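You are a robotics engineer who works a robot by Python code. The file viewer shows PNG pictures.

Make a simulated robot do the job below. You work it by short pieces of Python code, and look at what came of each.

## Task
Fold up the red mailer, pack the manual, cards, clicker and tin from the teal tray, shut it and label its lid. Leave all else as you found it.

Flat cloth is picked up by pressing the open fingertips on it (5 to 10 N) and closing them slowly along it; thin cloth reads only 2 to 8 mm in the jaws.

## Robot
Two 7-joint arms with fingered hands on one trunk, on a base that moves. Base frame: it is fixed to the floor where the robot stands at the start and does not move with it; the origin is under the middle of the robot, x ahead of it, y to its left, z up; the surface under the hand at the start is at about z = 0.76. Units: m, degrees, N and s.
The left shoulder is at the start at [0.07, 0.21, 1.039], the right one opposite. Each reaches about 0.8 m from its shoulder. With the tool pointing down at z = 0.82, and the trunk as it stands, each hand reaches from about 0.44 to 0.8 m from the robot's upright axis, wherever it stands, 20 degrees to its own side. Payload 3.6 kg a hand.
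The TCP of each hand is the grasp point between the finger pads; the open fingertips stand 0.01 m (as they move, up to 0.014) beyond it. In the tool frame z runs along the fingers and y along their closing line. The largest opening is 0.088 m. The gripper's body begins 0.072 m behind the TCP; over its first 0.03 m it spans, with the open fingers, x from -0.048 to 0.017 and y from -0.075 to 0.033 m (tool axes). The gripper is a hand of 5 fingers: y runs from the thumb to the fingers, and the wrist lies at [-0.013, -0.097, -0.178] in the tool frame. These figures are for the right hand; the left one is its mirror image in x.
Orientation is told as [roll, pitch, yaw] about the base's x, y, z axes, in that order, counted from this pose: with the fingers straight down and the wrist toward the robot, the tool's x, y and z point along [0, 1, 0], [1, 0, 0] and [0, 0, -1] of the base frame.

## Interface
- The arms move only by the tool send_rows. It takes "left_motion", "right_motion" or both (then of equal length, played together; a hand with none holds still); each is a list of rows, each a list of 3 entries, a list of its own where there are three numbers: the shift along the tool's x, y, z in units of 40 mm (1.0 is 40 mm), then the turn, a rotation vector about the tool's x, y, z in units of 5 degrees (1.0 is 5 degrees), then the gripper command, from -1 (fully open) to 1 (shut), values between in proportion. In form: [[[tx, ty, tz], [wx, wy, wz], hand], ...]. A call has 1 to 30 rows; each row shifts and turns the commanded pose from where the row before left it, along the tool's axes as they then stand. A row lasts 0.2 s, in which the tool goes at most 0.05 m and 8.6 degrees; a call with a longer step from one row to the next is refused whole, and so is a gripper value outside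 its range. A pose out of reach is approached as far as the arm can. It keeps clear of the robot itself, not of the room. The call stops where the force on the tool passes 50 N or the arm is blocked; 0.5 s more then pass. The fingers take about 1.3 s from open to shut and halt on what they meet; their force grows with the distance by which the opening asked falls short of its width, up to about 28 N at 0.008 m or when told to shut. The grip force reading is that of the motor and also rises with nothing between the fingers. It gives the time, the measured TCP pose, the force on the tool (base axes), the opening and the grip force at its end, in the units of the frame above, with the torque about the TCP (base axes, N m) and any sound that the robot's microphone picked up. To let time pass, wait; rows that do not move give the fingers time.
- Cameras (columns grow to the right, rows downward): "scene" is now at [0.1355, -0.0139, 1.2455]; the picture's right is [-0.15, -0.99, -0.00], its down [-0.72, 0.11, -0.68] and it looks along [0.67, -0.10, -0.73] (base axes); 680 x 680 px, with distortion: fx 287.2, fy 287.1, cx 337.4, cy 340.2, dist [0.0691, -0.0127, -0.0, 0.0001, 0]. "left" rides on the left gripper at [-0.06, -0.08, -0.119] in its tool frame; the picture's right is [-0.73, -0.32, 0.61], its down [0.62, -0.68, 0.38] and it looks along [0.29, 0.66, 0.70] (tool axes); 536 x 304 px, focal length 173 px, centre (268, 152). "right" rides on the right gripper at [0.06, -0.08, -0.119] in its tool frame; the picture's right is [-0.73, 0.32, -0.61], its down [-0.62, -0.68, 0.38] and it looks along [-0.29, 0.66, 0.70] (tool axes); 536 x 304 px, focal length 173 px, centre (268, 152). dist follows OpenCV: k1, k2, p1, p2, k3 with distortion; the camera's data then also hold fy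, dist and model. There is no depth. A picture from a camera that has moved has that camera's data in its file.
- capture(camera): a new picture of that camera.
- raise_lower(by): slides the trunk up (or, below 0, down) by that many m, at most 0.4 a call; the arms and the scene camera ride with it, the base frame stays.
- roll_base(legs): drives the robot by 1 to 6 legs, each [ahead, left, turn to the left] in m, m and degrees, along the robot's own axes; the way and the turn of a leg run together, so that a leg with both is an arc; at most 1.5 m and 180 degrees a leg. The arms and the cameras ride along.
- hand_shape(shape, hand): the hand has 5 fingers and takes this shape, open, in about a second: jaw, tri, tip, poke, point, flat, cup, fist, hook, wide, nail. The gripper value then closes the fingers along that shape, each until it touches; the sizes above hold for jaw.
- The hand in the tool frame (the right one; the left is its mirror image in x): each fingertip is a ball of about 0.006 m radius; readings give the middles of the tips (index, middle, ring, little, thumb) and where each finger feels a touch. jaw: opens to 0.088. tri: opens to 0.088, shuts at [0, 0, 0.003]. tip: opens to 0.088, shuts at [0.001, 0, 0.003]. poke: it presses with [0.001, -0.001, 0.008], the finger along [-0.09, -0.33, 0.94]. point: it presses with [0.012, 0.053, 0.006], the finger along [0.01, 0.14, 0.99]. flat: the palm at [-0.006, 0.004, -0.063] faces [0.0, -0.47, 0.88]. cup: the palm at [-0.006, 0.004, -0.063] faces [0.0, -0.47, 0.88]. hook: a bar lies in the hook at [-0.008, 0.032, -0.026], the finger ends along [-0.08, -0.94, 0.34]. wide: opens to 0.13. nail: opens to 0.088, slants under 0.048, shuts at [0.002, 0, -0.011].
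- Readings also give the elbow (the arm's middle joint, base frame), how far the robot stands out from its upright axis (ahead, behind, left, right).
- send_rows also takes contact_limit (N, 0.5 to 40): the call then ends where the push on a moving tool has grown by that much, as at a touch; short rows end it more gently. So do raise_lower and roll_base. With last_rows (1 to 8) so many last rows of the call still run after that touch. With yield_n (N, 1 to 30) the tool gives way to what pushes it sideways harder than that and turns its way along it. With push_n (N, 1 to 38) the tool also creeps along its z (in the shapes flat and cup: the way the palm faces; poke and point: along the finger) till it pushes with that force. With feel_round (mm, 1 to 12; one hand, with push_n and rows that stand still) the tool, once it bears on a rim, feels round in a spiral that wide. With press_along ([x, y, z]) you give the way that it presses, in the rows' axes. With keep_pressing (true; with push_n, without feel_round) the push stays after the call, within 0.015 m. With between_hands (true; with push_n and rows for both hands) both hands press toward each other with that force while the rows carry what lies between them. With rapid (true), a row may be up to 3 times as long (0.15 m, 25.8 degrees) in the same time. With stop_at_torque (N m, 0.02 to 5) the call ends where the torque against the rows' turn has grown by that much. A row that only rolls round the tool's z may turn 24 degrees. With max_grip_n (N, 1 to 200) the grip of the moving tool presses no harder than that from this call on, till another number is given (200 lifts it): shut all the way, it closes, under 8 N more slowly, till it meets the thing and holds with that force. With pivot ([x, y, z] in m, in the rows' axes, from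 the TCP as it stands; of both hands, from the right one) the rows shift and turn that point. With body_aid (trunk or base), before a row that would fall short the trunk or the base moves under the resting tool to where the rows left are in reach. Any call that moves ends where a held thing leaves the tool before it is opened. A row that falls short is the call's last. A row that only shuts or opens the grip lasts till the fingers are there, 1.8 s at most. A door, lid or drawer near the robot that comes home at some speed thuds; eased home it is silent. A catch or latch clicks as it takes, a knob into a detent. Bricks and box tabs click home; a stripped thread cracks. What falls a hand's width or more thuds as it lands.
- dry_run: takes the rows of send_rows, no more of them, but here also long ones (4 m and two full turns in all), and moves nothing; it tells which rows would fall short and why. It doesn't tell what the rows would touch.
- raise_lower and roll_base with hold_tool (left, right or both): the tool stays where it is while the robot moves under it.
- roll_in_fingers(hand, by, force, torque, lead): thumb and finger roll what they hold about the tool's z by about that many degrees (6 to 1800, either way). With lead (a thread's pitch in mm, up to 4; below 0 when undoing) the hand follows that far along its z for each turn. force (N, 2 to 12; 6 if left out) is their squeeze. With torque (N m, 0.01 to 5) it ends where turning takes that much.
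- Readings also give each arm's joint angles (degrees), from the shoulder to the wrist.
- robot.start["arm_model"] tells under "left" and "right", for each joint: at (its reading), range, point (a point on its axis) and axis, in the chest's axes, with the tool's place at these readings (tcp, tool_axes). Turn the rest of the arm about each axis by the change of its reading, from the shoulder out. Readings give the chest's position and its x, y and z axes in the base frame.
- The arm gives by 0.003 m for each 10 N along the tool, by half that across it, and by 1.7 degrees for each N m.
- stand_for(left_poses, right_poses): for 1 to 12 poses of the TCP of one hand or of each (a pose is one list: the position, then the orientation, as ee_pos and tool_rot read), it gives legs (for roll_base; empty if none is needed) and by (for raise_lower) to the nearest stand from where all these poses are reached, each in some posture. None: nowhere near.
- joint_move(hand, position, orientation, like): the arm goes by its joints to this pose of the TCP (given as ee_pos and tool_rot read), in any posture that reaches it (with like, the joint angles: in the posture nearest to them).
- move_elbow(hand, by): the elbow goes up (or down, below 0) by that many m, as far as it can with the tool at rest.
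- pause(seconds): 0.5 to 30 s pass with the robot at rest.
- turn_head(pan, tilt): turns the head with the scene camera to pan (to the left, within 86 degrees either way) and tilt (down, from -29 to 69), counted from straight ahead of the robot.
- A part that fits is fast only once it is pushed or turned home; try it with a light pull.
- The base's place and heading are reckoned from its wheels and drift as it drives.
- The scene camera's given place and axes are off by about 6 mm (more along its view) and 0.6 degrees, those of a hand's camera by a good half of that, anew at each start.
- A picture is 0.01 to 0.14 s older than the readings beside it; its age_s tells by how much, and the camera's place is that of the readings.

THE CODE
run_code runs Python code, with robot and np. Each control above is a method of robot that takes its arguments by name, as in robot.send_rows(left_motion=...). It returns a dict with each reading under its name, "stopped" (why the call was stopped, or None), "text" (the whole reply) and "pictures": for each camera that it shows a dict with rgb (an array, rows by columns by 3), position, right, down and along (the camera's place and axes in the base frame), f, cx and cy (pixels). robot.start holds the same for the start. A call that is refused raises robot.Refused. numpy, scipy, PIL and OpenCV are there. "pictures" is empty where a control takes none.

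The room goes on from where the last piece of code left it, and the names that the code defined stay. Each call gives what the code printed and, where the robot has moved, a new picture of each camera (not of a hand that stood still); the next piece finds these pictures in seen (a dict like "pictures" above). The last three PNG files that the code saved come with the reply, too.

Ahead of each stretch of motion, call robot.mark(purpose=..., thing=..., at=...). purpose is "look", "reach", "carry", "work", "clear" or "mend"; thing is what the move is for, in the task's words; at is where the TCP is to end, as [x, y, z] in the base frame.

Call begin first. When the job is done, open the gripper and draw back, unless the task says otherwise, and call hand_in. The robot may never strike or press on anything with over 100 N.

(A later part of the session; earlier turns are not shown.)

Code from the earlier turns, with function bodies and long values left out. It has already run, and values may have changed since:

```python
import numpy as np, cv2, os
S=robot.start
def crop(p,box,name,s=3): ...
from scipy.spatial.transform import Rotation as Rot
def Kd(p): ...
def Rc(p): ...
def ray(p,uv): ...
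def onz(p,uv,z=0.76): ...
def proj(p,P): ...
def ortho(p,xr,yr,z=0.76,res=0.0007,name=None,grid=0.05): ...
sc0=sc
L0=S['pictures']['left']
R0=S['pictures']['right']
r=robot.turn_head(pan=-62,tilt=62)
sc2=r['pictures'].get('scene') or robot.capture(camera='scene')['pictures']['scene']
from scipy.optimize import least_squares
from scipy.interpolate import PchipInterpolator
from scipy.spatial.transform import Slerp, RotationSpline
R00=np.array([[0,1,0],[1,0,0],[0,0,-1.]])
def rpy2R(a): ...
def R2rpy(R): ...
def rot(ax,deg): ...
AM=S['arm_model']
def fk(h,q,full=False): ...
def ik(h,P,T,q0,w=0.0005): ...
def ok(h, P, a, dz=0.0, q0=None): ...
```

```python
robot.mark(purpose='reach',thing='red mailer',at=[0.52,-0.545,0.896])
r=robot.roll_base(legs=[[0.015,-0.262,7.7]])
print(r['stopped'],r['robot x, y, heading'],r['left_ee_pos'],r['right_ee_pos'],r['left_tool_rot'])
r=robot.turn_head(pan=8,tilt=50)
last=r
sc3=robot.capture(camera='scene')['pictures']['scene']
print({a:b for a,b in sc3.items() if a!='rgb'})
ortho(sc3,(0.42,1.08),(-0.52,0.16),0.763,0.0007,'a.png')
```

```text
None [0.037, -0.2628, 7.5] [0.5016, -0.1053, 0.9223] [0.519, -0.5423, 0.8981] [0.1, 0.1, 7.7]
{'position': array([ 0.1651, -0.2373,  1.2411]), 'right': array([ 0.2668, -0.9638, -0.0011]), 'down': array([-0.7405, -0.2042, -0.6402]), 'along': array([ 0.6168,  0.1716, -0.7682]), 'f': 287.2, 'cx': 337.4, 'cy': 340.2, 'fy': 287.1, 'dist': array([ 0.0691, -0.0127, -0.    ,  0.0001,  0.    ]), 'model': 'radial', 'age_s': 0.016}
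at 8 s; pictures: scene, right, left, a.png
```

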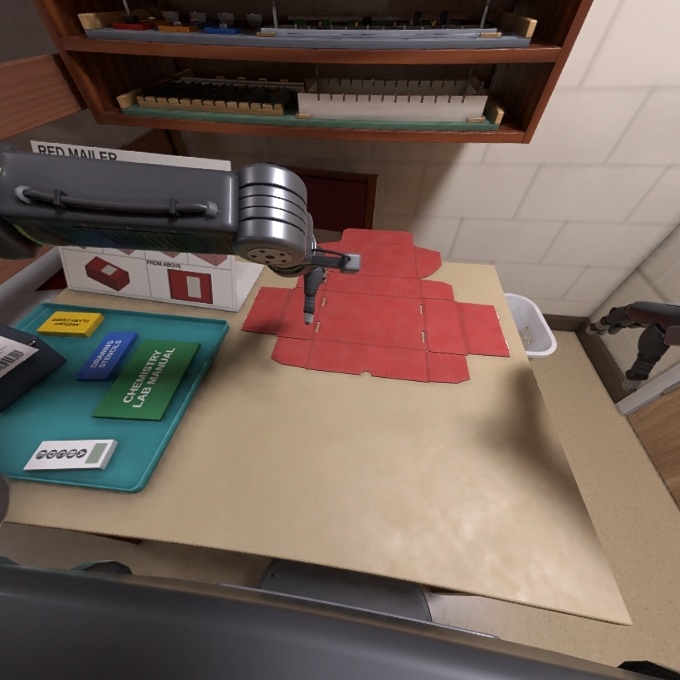

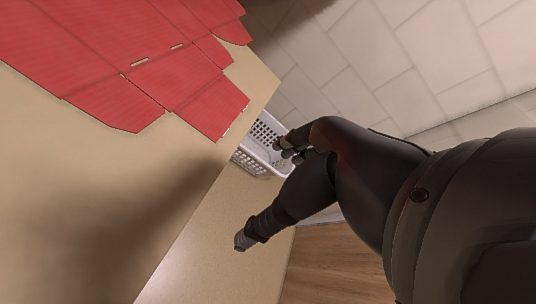

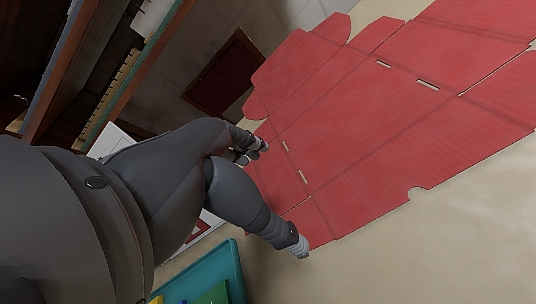

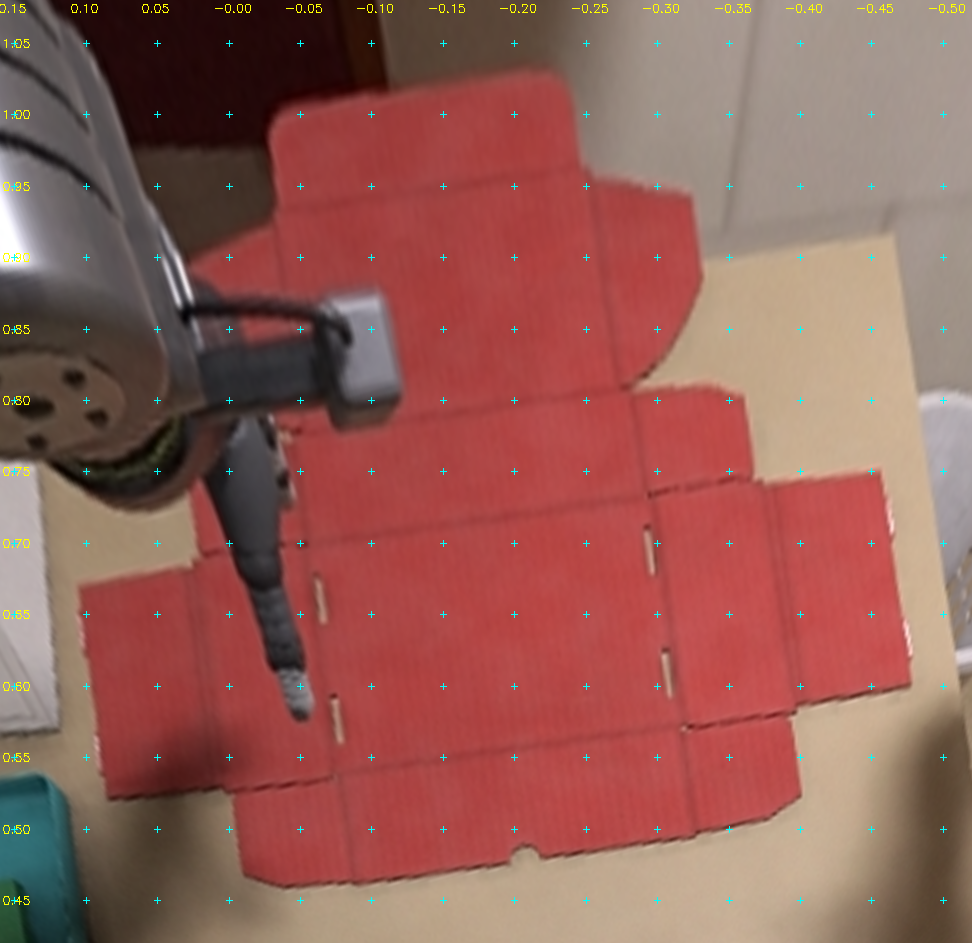

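```python
W0=np.array([0.037,-0.2628,0]); WY=7.5; RW=rot([0,0,1],WY)
def w2b(P): return np.array(P,float)@RW.T+W0
def b2w(P): return (np.array(P,float)-W0)@RW
def camW(p):
    q=dict(p); q['position']=b2w(p['position'])
    for k in('right','down','along'): q[k]=np.array(p[k])@RW
    return q
def tri(obs):
    A=np.zeros((3,3)); b=np.zeros(3); L=[]
    for p,uv in obs:
        d=ray(p,[uv])[0]; M=np.eye(3)-np.outer(d,d); A+=M; b+=M@p['position']; L.append((M,p['position']))
    X=np.linalg.solve(A,b); return X,[round(float(np.linalg.norm(M@(X-o))),4) for M,o in L]
L1=seen['left']; R1=seen['right']
print('shelf corner',tri([(camW(sc0),(439,150)),(camW(sc3),(531,142))]))
print('board top right',tri([(camW(sc0),(207,201)),(camW(sc3),(230,160)),(camW(L0),(80+317/4,40+36/4))]))
print('board bottom right',tri([(camW(sc0),(245,354)),(camW(sc3),(236,311)),(camW(L0),(80+874/4,40+541/4))]))
ortho(camW(L1),(0.42,0.82),(-0.31,0.31),0.763,0.0005,'a.png')
ortho(camW(sc3),(0.42,1.02),(-0.31,0.31),0.763,0.0005,'b.png')
ortho(camW(R1),(0.42,0.82),(-0.33,0.1),0.763,0.0005,'c.png')
```

```text
shelf corner (array([ 1.00422488, -0.33217928,  0.99017481]), [0.0024, 0.0024])
board top right (array([0.73864849, 0.30508675, 1.01990961]), [0.0029, 0.0022, 0.0048])
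board bottom right (array([0.57609049, 0.30899123, 0.7660351 ]), [0.0035, 0.0014, 0.0042])
at 8 s; pictures: a.png, b.png, c.png
```

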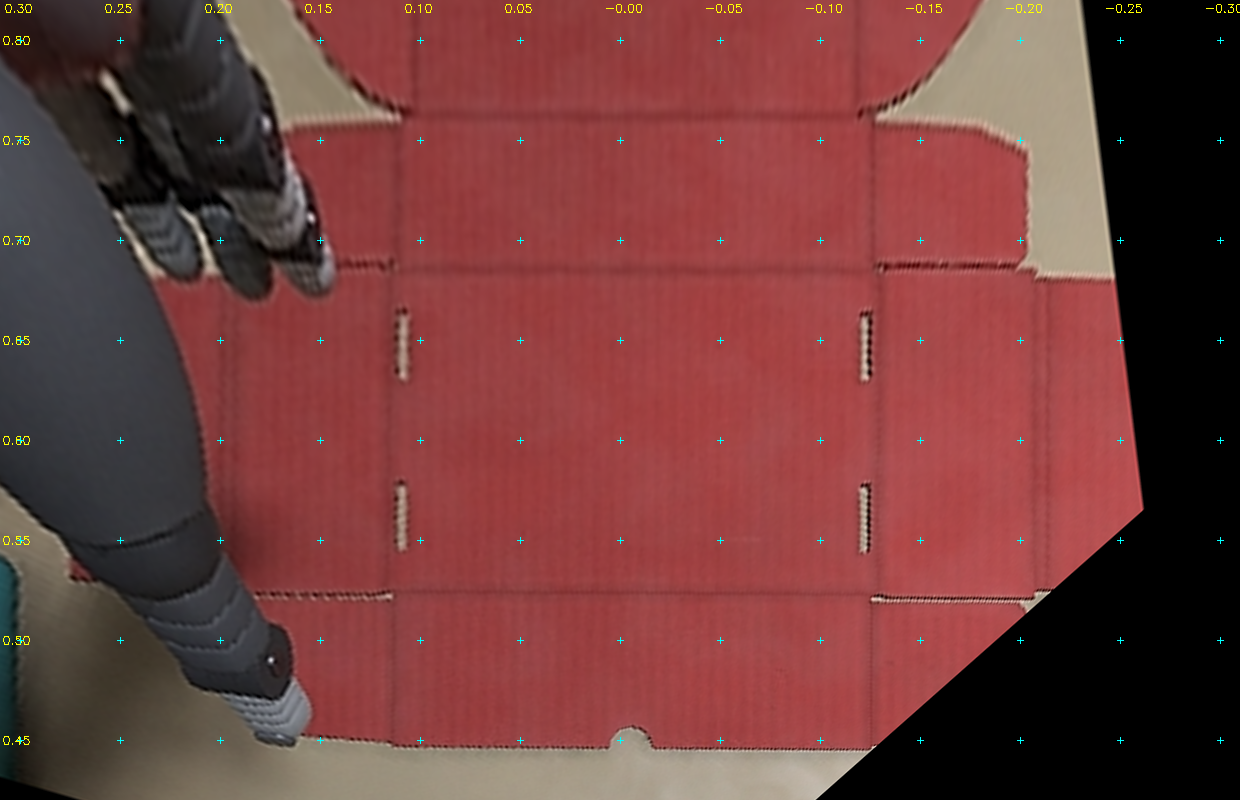

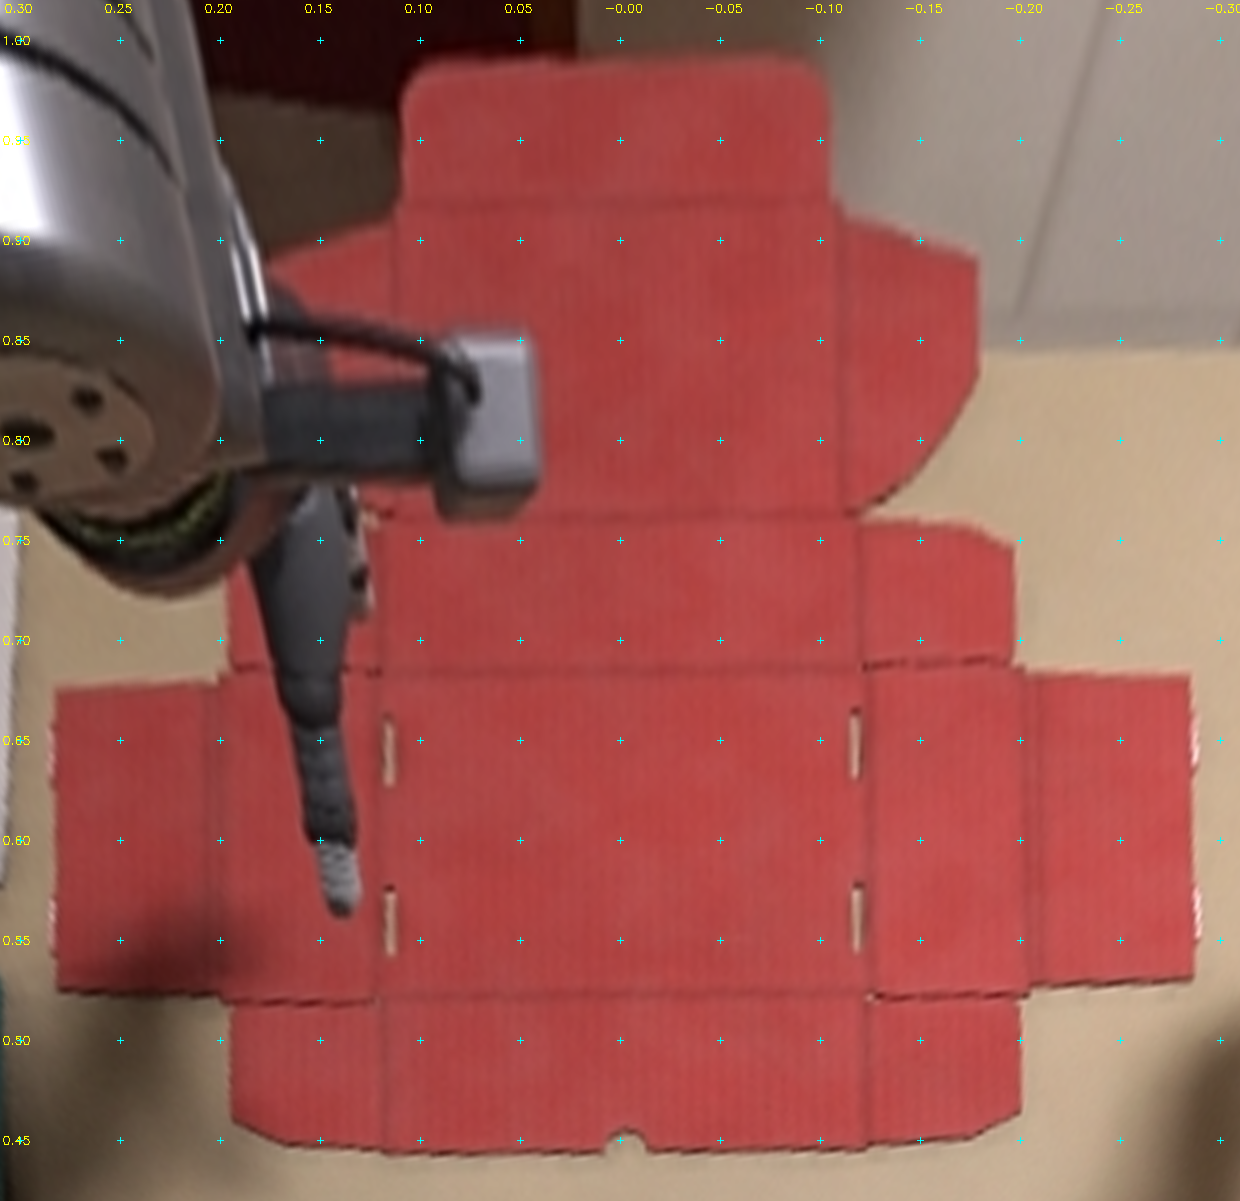

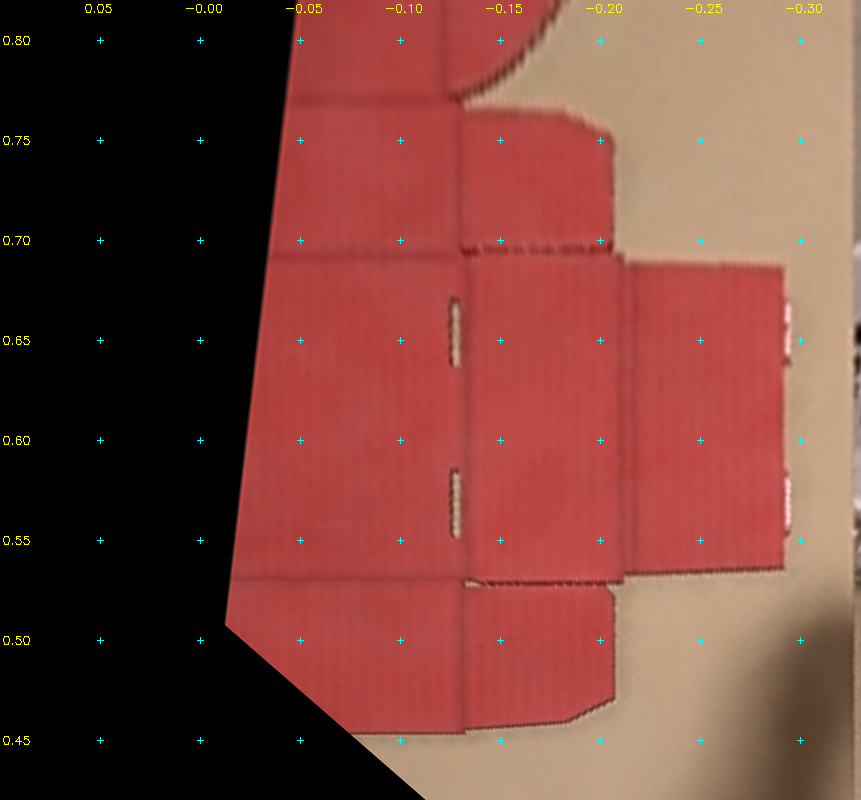

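```python
def pose(h,r=None):
    r=r or last
    return b2w(r[h+'_ee_pos']), RW.T@rpy2R(r[h+'_tool_rot'])
def gw(w): return float(np.clip(1-2*w/0.088,-1,1))
G={'left':-1.0,'right':-1.0}
def asR(a): 
    a=np.array(a,float); return a if a.shape==(3,3) else rpy2R(a)
def mkrows(P0,T0,seq):
    rows=[];P=np.array(P0);T=T0
    for p,t,g in seq:
        t=asR(t); p=np.array(p,float)
        rows.append([list(map(float,T.T@(p-P)/0.04)),list(map(float,np.degrees(Rot.from_matrix(T.T@t).as_rotvec())/5)),float(np.clip(g,-1,1))])
        P,T=p,t
    return rows
def angd(A,B): return np.degrees(np.linalg.norm(Rot.from_matrix(A.T@B).as_rotvec()))
def sample(h,wps,n=None,v=0.035,w=7.0,ease=True,start=None):
    P0,T0=start or pose(h)
    Ps=[P0];Ts=[T0];gs=[G[h]]
    for p,t,g in wps:
        Ps.append(Ps[-1] if p is None else np.array(p,float)); Ts.append(Ts[-1] if t is None else asR(t)); gs.append(gs[-1] if g is None else g)
    c=np.array([0]+[max(np.linalg.norm(Ps[i+1]-Ps[i])/v,angd(Ts[i],Ts[i+1])/w,abs(gs[i+1]-gs[i])/0.35,1e-3) for i in range(len(wps))]).cumsum()
    need=int(np.ceil(c[-1]+(1.5 if ease else -1e-6)))
    n=max(n or 0,need,1)
    if ease and n>3:
        wt=np.ones(n); wt[0]=0.5; wt[-1]=0.35; wt[-2]=0.75
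    else: wt=np.ones(n)
    s=np.clip(np.cumsum(wt)/wt.sum()*c[-1],0,c[-1])
    pp=PchipInterpolator(c,np.array(Ps))(s); tt=Slerp(c,Rot.from_matrix(Ts))(s).as_matrix(); gg=np.interp(s,c,gs)
    return [(pp[i],tt[i],gg[i]) for i in range(n)]
def show(r,hs=('left','right')):
    if r.get('stopped'): print('STOPPED:',r['stopped'])
    for h in hs:
        P,T=pose(h,r)
        print(h[0].upper(),'pos',np.round(P,4),'rpy',np.round(R2rpy(T),1),'F',np.round(np.array(r[h+'_force'])@RW,1),'M',np.round(np.array(r[h+'_torque'])@RW,2),'w',r[h+'_width'],'gf',r[h+'_grasp_force'],'q',np.round(r[h+'_joint angles']).astype(int))
    std=('t:','left_ee','left_tool','left_force:','left_torque','left_width','left_grasp','left_shape','left_fingertips','left_joint','left_elbow','right_ee','right_tool','right_force:','right_torque','right_width','right_grasp','right_shape','right_fingertips','right_joint','right_elbow','trunk travel','robot x','stands out','chest ','head pan')
    for l in r['text'].split('\n'):
        if l.strip() and not l.startswith(std): print('   >',l)
def send(seqs,dry=False,quiet=False,starts=None,**kw):
    global last
    args={h+'_motion':mkrows(*((starts or {}).get(h) or pose(h)),s) for h,s in seqs.items()}
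    if dry:
        r=robot.dry_run(**{k:v[:30] for k,v in args.items()}); print(r['text']); return r
    n=len(next(iter(args.values())))
    for i in range(0,n,30):
        r=robot.send_rows(**{k:v[i:i+30] for k,v in args.items()},**kw); last=r
        if r['stopped']: break
    for h,s in seqs.items(): G[h]=float(s[-1][2])
    if not quiet: show(r,tuple(seqs))
    return r
def go(left=None,right=None,dry=False,v=0.035,w=7.0,n=None,ease=True,**kw):
    d={h:x for h,x in(('left',left),('right',right)) if x}
    n=max(len(sample(h,x,n,v,w,ease)) for h,x in d.items())
    return send({h:sample(h,x,n,v,w,ease) for h,x in d.items()},dry=dry,**kw)
def mark(purpose,thing,P): robot.mark(purpose=purpose,thing=thing,at=[round(float(x),3) for x in w2b(P)])
def tips(h,r=None):
    r=r or last; P,T=pose(h,r); return P+np.array(r[h+'_fingertips'])@T.T
def shape(h,s):
    global last
    last=robot.hand_shape(shape=s,hand=h); G[h]=-1.0; print(h,s,last[h+'_fingertips'],last[h+'_width'],last['stopped'])
def cap(c): return camW(robot.capture(camera=c)['pictures'][c])
LW=[((0.60,0.06,0.86),(0,0,-35),gw(0.06)),((0.64,0.045,0.785),(0,0,-50),gw(0.045))]
RWp=[((0.46,-0.12,0.85),(0,-5,0),gw(0.06)),((0.452,-0.065,0.785),(0,-8,0),gw(0.036))]
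go(LW,RWp,dry=True)
```

```text
every row is in reach
left fingertips at the last pose, as now bent (base frame): [[0.697, -0.171, 0.784], [0.708, -0.161, 0.783], [0.717, -0.151, 0.786], [0.724, -0.14, 0.802], [0.628, -0.1, 0.785]]
right fingertips at the last pose, as now bent (base frame): [[0.54, -0.256, 0.792], [0.543, -0.269, 0.791], [0.544, -0.283, 0.794], [0.542, -0.297, 0.81], [0.443, -0.273, 0.779]]
at 8 s; pictures: scene
```

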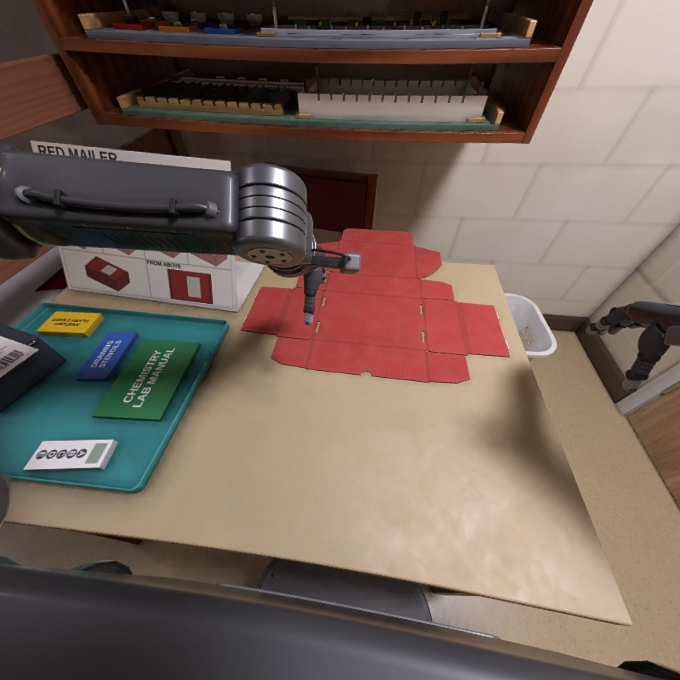

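```python
mark('reach','red mailer',(0.452,-0.065,0.79))
shape('right','nail')
LW=[((0.60,0.06,0.86),(0,0,-35),gw(0.06)),((0.64,0.045,0.787),(0,0,-50),gw(0.045))]
RWp=[((0.46,-0.12,0.85),(0,-5,0),gw(0.06)),((0.452,-0.065,0.79),(0,-8,0),gw(0.036))]
r=go(LW,RWp)
print(r['left_fingertips'],r['right_fingertips']); print(tips('left'),tips('right'))
sc4=cap('scene'); crop(sc4,(20,130,260,320),'a.png',5)
Rn=cap('right'); crop(Rn,(180,90,380,260),'b.png',5)
```

```text
right nail [[-0.0005, 0.0488, 0.0014], [-0.0083, -0.0026, -0.0353], [-0.0206, -0.006, -0.0424], [-0.0312, -0.0075, -0.0474], [-0.0002, -0.0494, 0.0008]] 0.0879 None
L pos [0.6395 0.0454 0.7892] rpy [ -0.3   0.  -50.1] F [0.4 0.3 1. ] M [-0.03  0.   -0.01] w 0.0444 gf 0.0 q [ 87  24 -99  68  96 -43  -8]
R pos [ 0.4511 -0.0647  0.7931] rpy [-0.  -8.2  0.1] F [ 0.1  0.1 -0.2] M [-0.02  0.    0.03] w 0.0353 gf 0.1 q [  98   31 -117  131 -144   81  -68]
   > left joints allow a turn about the tool's z of: [40.0, -120.0]
   > right joints allow a turn about the tool's z of: [270.0, -70.0]
[[-0.005, 0.0281, 0.0043], [0.0095, 0.0287, 0.0024], [0.0234, 0.0289, 0.0003], [0.0359, 0.0307, -0.0097], [-0.0005, -0.0285, 0.0023]] [[0.001, 0.0247, -0.0113], [-0.007, -0.0028, -0.0396], [-0.0206, -0.0057, -0.0463], [-0.0313, -0.0065, -0.051], [0.0009, -0.0234, -0.0111]]
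[[0.65367082 0.02063818 0.78492624]
 [0.66518707 0.02948515 0.78675029]
 [0.67598724 0.0382548  0.78877748]
 [0.68677145 0.0449255  0.7987119 ]
 [0.620825   0.06695292 0.78690265]] [[ 0.47394362 -0.06369559  0.80780741]
 [ 0.44270239 -0.07175013  0.83189578]
 [ 0.43890016 -0.08535678  0.83811365]
 [ 0.43745666 -0.09605932  0.8426515 ]
 [ 0.42636416 -0.06387863  0.800749  ]]
at 12 s; pictures: scene, right, left, a.png, b.png
```

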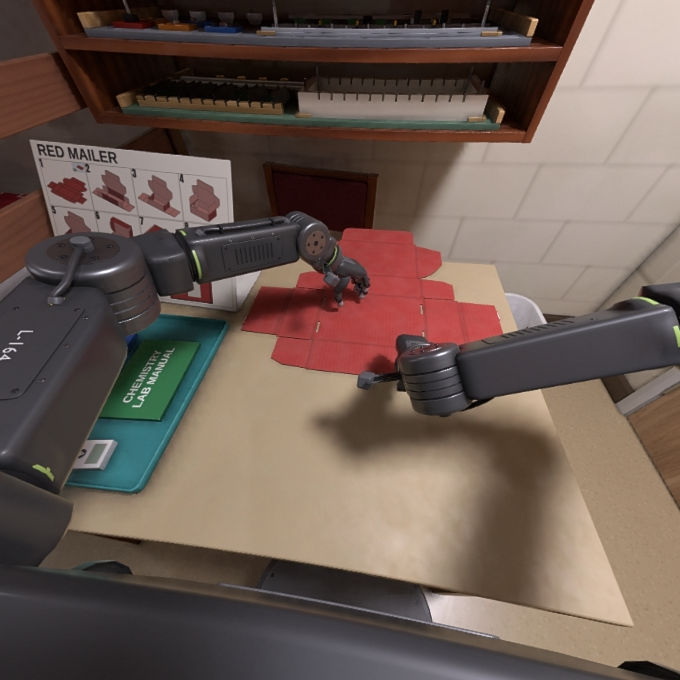

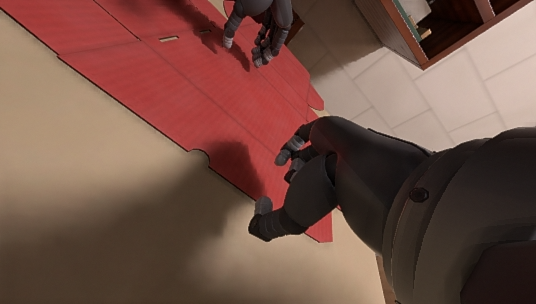

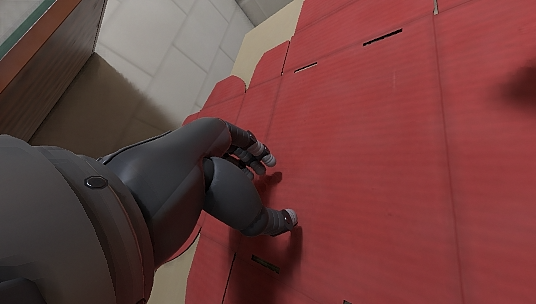

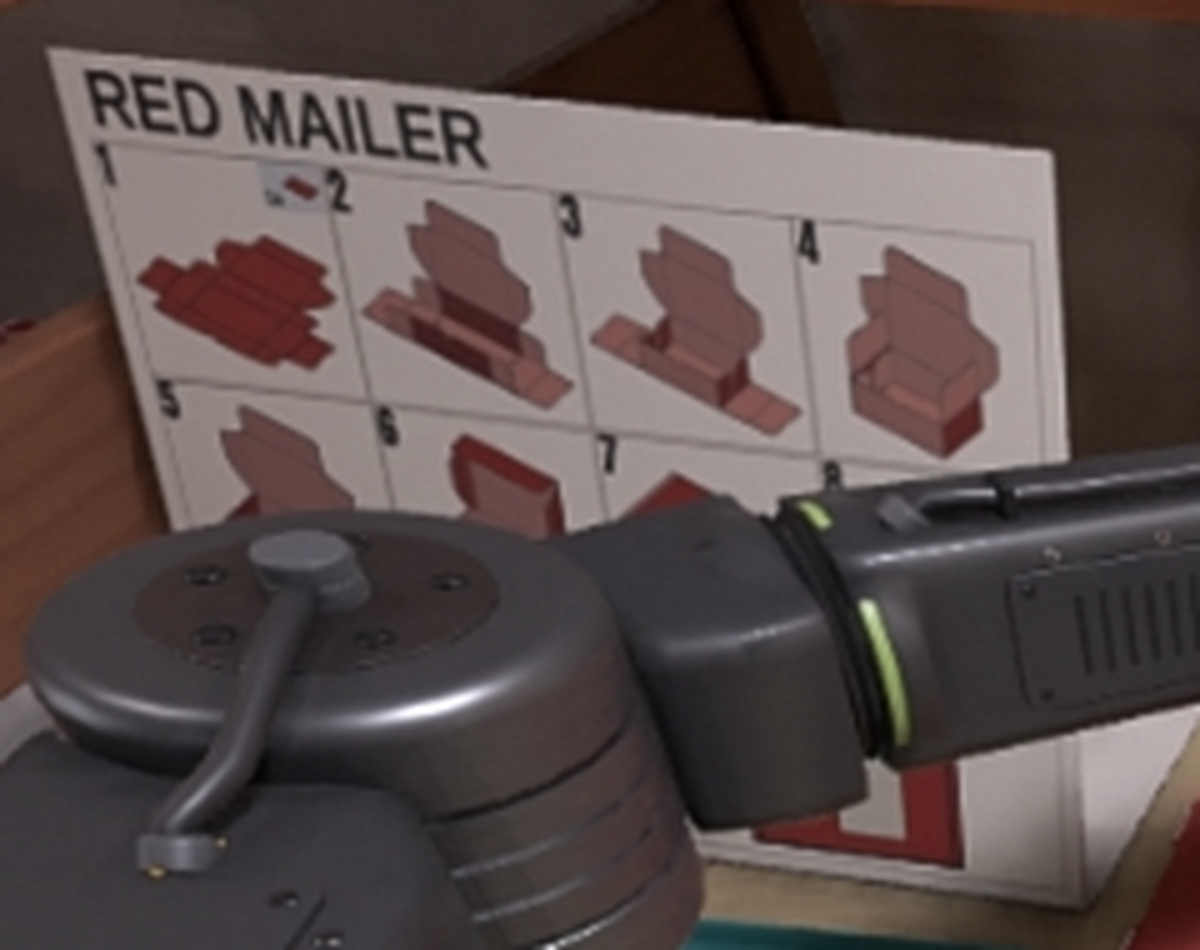

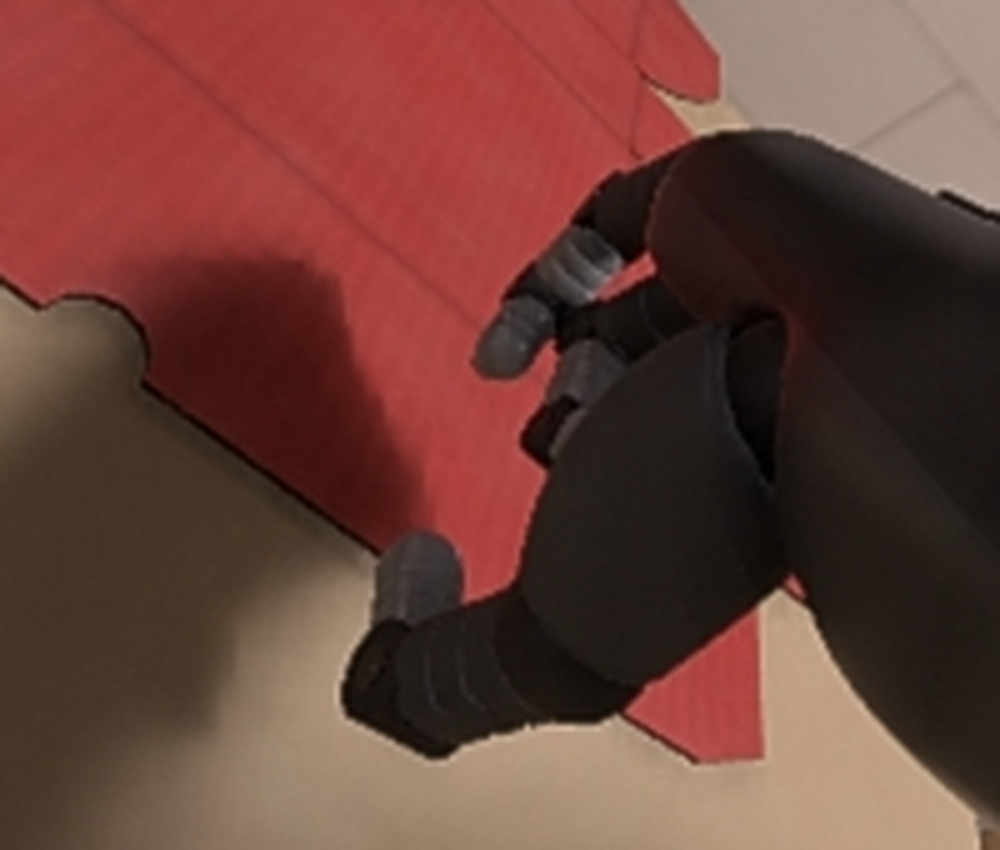

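```python
def hold(h,n,rows=6,g=None,**kw):
    global last
    g=G[h] if g is None else g
    last=robot.send_rows(**{h+'_motion':[[[0,0,0],[0,0,0],g]]*rows},push_n=n,keep_pressing=True,**kw); G[h]=g; show(last,(h,)); return last
mark('work','red mailer: hold the base down',(0.64,0.045,0.771))
r=hold('left',12,8)
print(tips('left'))
mark('reach','red mailer front wall',(0.452,-0.065,0.755))
r=go(right=[((0.452,-0.065,0.748),(0,-8,0),None)],v=0.006,contact_limit=2)
print(tips('right'))
Rn=cap('right'); crop(Rn,(180,90,380,260),'b.png',5)
```

```text
L pos [0.6399 0.0458 0.7733] rpy [ -0.1   0.  -49.9] F [ 1.   1.2 13.4] M [0.12 0.06 0.04] w 0.0451 gf 0.1 q [ 85  23 -98  67  96 -42  -9]
   > left_mean force: [0.07, 0.36, 7.33]
   > left_still pressing with: 12
   > left_touch: [[-0.008, 0.0304, 0.0102], [0.0077, 0.027, 0.0103], -, -, [-0.0029, -0.033, 0.01]]
   > right_mean force: [0.14, 0.08, 0.05]
   > left joints allow a turn about the tool's z of: [40.0, -120.0]
[[0.6541949  0.02076133 0.77020908]
 [0.66569781 0.02992475 0.77088342]
 [0.67646183 0.03872744 0.77295916]
 [0.6871961  0.04541335 0.78293733]
 [0.62140644 0.06792981 0.77119983]]
STOPPED: stopped in row 9 (right hand): the force on the tool changed by as much as was asked; the commanded pose now lies on the row's line, as far along as the tool got
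R pos [ 0.4511 -0.0639  0.759 ] rpy [-0.  -8.1  0.1] F [0.9 0.2 0.8] M [-0.01  0.03 -0.01] w 0.0353 gf 0.0 q [ 103   25 -128  128 -147   75  -58]
   > left_still pressing with: 12
   > left_touch: [[-0.0079, 0.0302, 0.0105], [0.0083, 0.0282, 0.0103], -, -, [-0.0029, -0.032, 0.0103]]
   > right_touch: [-, -, -, -, [-0.0005, -0.0253, -0.0051]]
   > right joints allow a turn about the tool's z of: [270.0, -70.0]
   > stopped in row 9 (right hand): the force on the tool changed by as much as was asked; the commanded pose now lies on the row's line, as far along as the tool got
[[ 0.47397453 -0.06288934  0.77366753]
 [ 0.44277539 -0.0709438   0.79781041]
 [ 0.43898402 -0.08455044  0.80403496]
 [ 0.43754844 -0.09525296  0.80857535]
 [ 0.42638282 -0.0630724   0.76669217]]
at 17 s; pictures: scene, right, left, b.png
```

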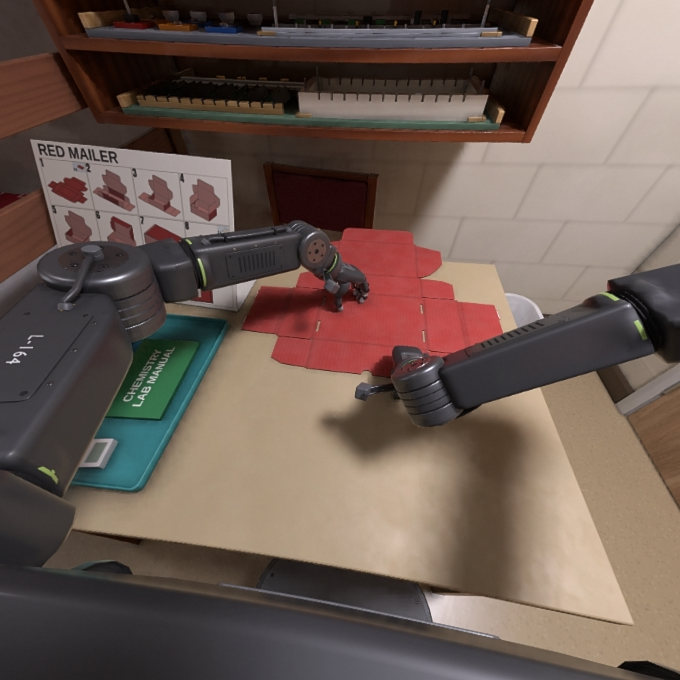

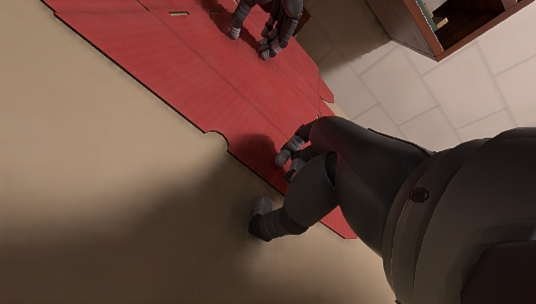

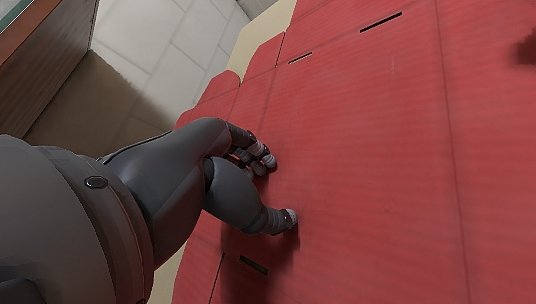

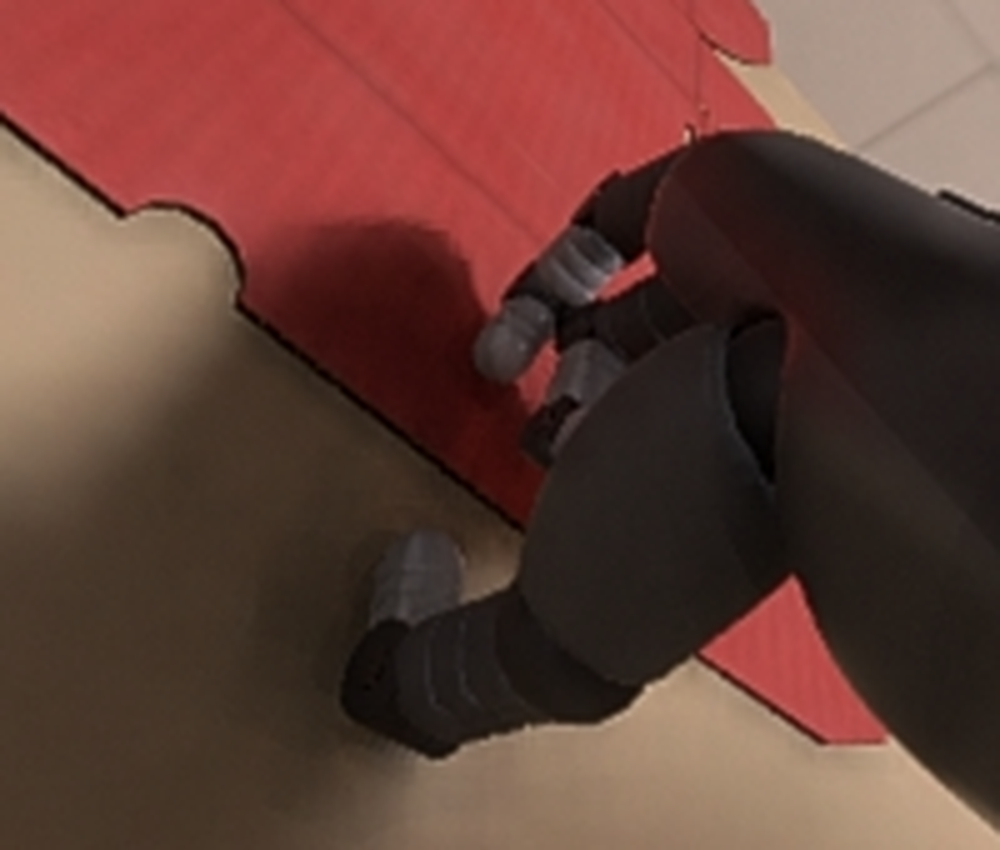

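```python
P,T=pose('right')
mark('work','red mailer front wall',P+[0.027,0,0])
r=go(right=[(P+[0.027,0,-0.0003],T,None)],v=0.004,contact_limit=5)
print(tips('right'))
Rn=cap('right'); crop(Rn,(180,90,380,260),'b.png',5)
```

```text
STOPPED: stopped in row 9 (right hand): the force on the tool changed by as much as was asked; the commanded pose now lies on the row's line, as far along as the tool got
R pos [ 0.4721 -0.063   0.7578] rpy [-0.  -8.   0.2] F [-1.8 -0.4  0.7] M [ 0.02 -0.04 -0.01] w 0.0367 gf 0.0 q [ 103   25 -128  124 -146   72  -61]
   > left_still pressing with: 12
   > left_touch: [[-0.0089, 0.0309, 0.0098], [0.0087, 0.0273, 0.0101], -, -, [-0.0031, -0.0341, 0.0101]]
   > right_touch: [-, -, -, -, [-0.0011, -0.0216, -0.0063]]
   > right joints allow a turn about the tool's z of: [270.0, -70.0]
   > stopped in row 9 (right hand): the force on the tool changed by as much as was asked; the commanded pose now lies on the row's line, as far along as the tool got
[[ 0.4950041  -0.0618829   0.7724276 ]
 [ 0.46386125 -0.06999166  0.79662493]
 [ 0.46010451 -0.08360485  0.80285612]
 [ 0.45869554 -0.09430984  0.80739905]
 [ 0.44571528 -0.06205495  0.76459163]]
at 19 s; pictures: scene, right, b.png
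```

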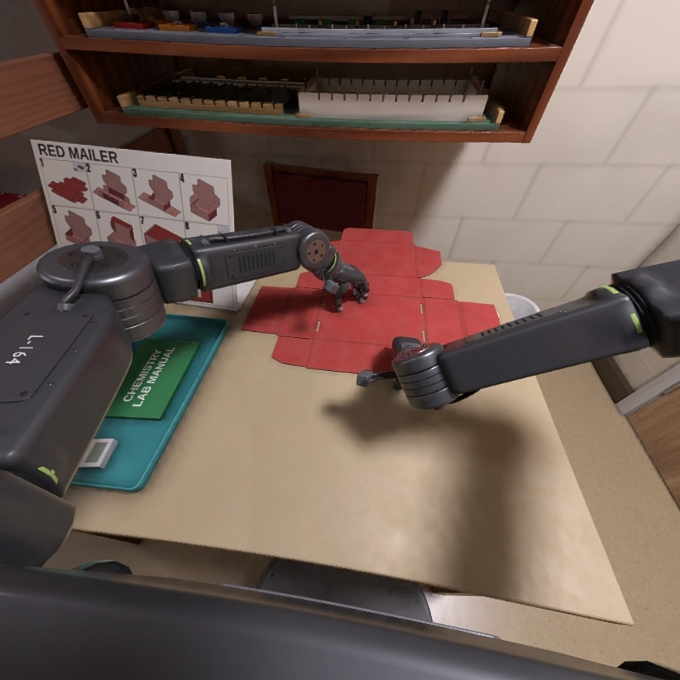

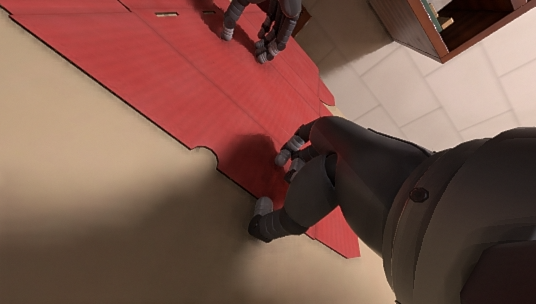

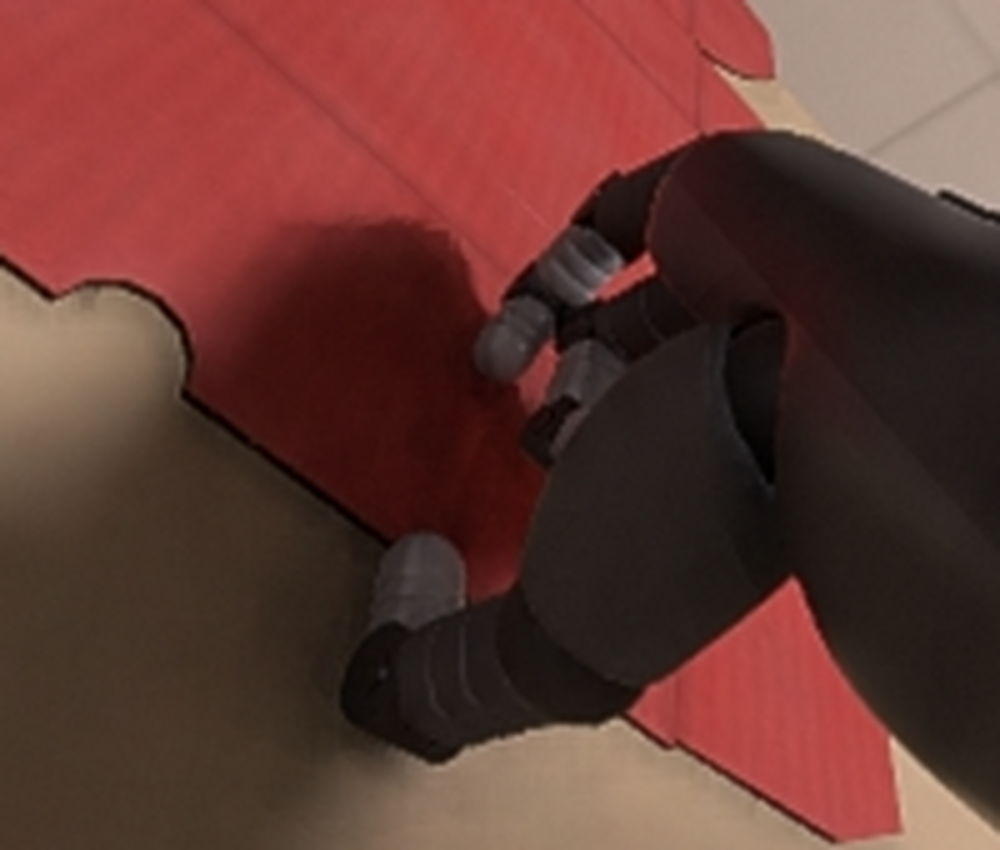

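```python
P,T=pose('right')
mark('work','red mailer front wall',P+[0.005,0,0.016])
seq=[(P+np.array(d),T,G['right']) for d in ([0.0008,0,0.001],[0.0015,0,0.003],[0.0022,0,0.006],[0.003,0,0.009],[0.004,0,0.0125],[0.005,0,0.016])]
r=send({'right':seq})
print(tips('right'))
Rn=cap('right'); crop(Rn,(180,90,380,260),'b.png',5)
```

```text
R pos [ 0.4775 -0.0627  0.7744] rpy [-0.1 -7.8  0.1] F [ 0.2 -0.7  0.1] M [-0.   -0.01 -0.01] w 0.0367 gf 0.0 q [ 105   26 -126  124 -143   71  -63]
   > left_still pressing with: 12
   > left_touch: [[-0.0074, 0.0304, 0.0104], [0.008, 0.0279, 0.0102], -, -, [-0.0029, -0.0331, 0.0098]]
   > right joints allow a turn about the tool's z of: [280.0, -60.0]
[[ 0.50044226 -0.06160337  0.78894588]
 [ 0.46936798 -0.06960821  0.81326566]
 [ 0.46560602 -0.08320309  0.8195336 ]
 [ 0.46419169 -0.09389735  0.82410004]
 [ 0.4508956  -0.06178845  0.78296644]]
at 21 s; pictures: scene, right, b.png
```

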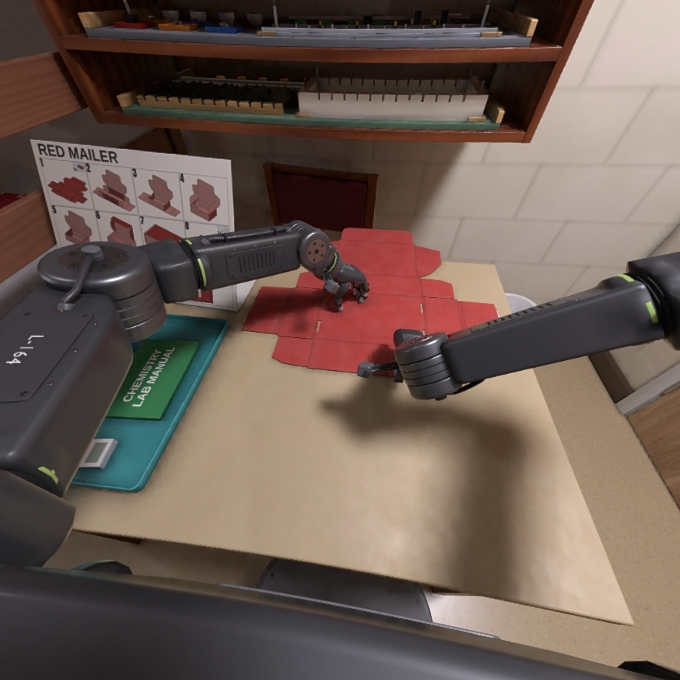

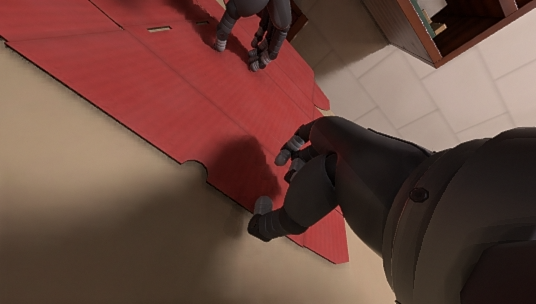

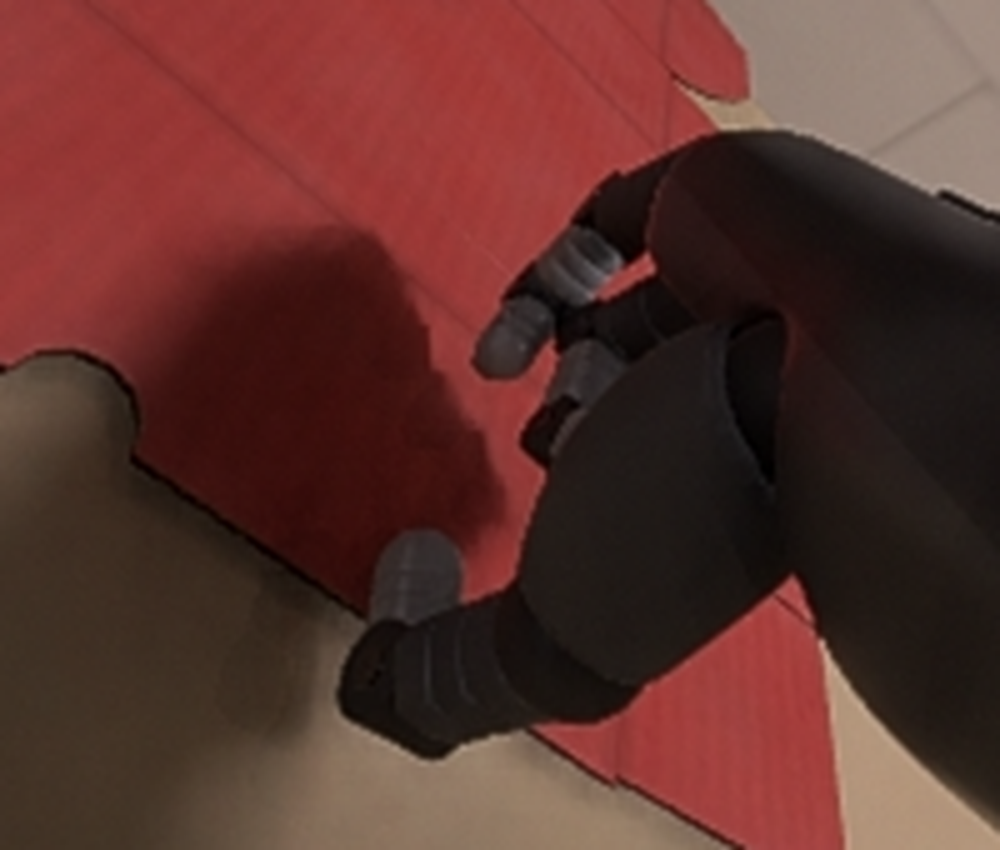

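```python
ortho(Rn,(0.42,0.72),(-0.22,0.2),0.763,0.0004,'a.png')
def toolcam(p,h):
    P,T=pose(h); q=dict(p); q['position']=T.T@(p['position']-P)
    for k in('right','down','along'): q[k]=T.T@p[k]
    return q
tc=toolcam(Rn,'right'); print(tc['position'])
def onx(p,uv,x=0.0):
    v=ray(p,[uv])[0]; o=p['position']; return o+v*((x-o[0])/v[0])
print(last['right_fingertips'], (proj(tc,last['right_fingertips'])-[180,90])*5)
for n,uv in dict(tip=(418,575),ip=(400,690),mcp=(560,640),itip=(505,345),idip=(545,300),ipip=(600,230)).items():
    print(n,np.round(onx(tc,(180+uv[0]/5,90+uv[1]/5)),4))
ims=[robot.capture(camera='right')['pictures']['right']['rgb'].astype(float) for i in range(4)]
av=np.clip((np.mean(ims,0)/255)**0.55*255,0,255).astype(np.uint8)
crop(av,(235,125,325,250),'b.png',9)
Ln=cap('left'); crop(np.clip((Ln['rgb']/255)**0.7*255,0,255).astype(np.uint8),(215,115,320,245),'c.png',8)
```

```text
[ 0.05901254 -0.08076439 -0.11795454]
[[0.001, 0.0247, -0.0113], [-0.007, -0.0028, -0.0396], [-0.0206, -0.0057, -0.0463], [-0.0313, -0.0065, -0.051], [0.0009, -0.0252, -0.0121]] [[501.75311046 338.5488551 ]
 [617.15547379 435.49282034]
 [713.08754915 493.82124114]
 [788.47648003 533.27482297]
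 [412.43386678 575.98116342]]
tip [ 0.     -0.0245 -0.012 ]
ip [ 0.     -0.0425 -0.0184]
mcp [ 0.     -0.0392 -0.0467]
itip [ 0.      0.0237 -0.0116]
idip [ 0.      0.0314 -0.0196]
ipip [ 0.      0.0449 -0.0297]
at 21 s; pictures: a.png, b.png, c.png
```

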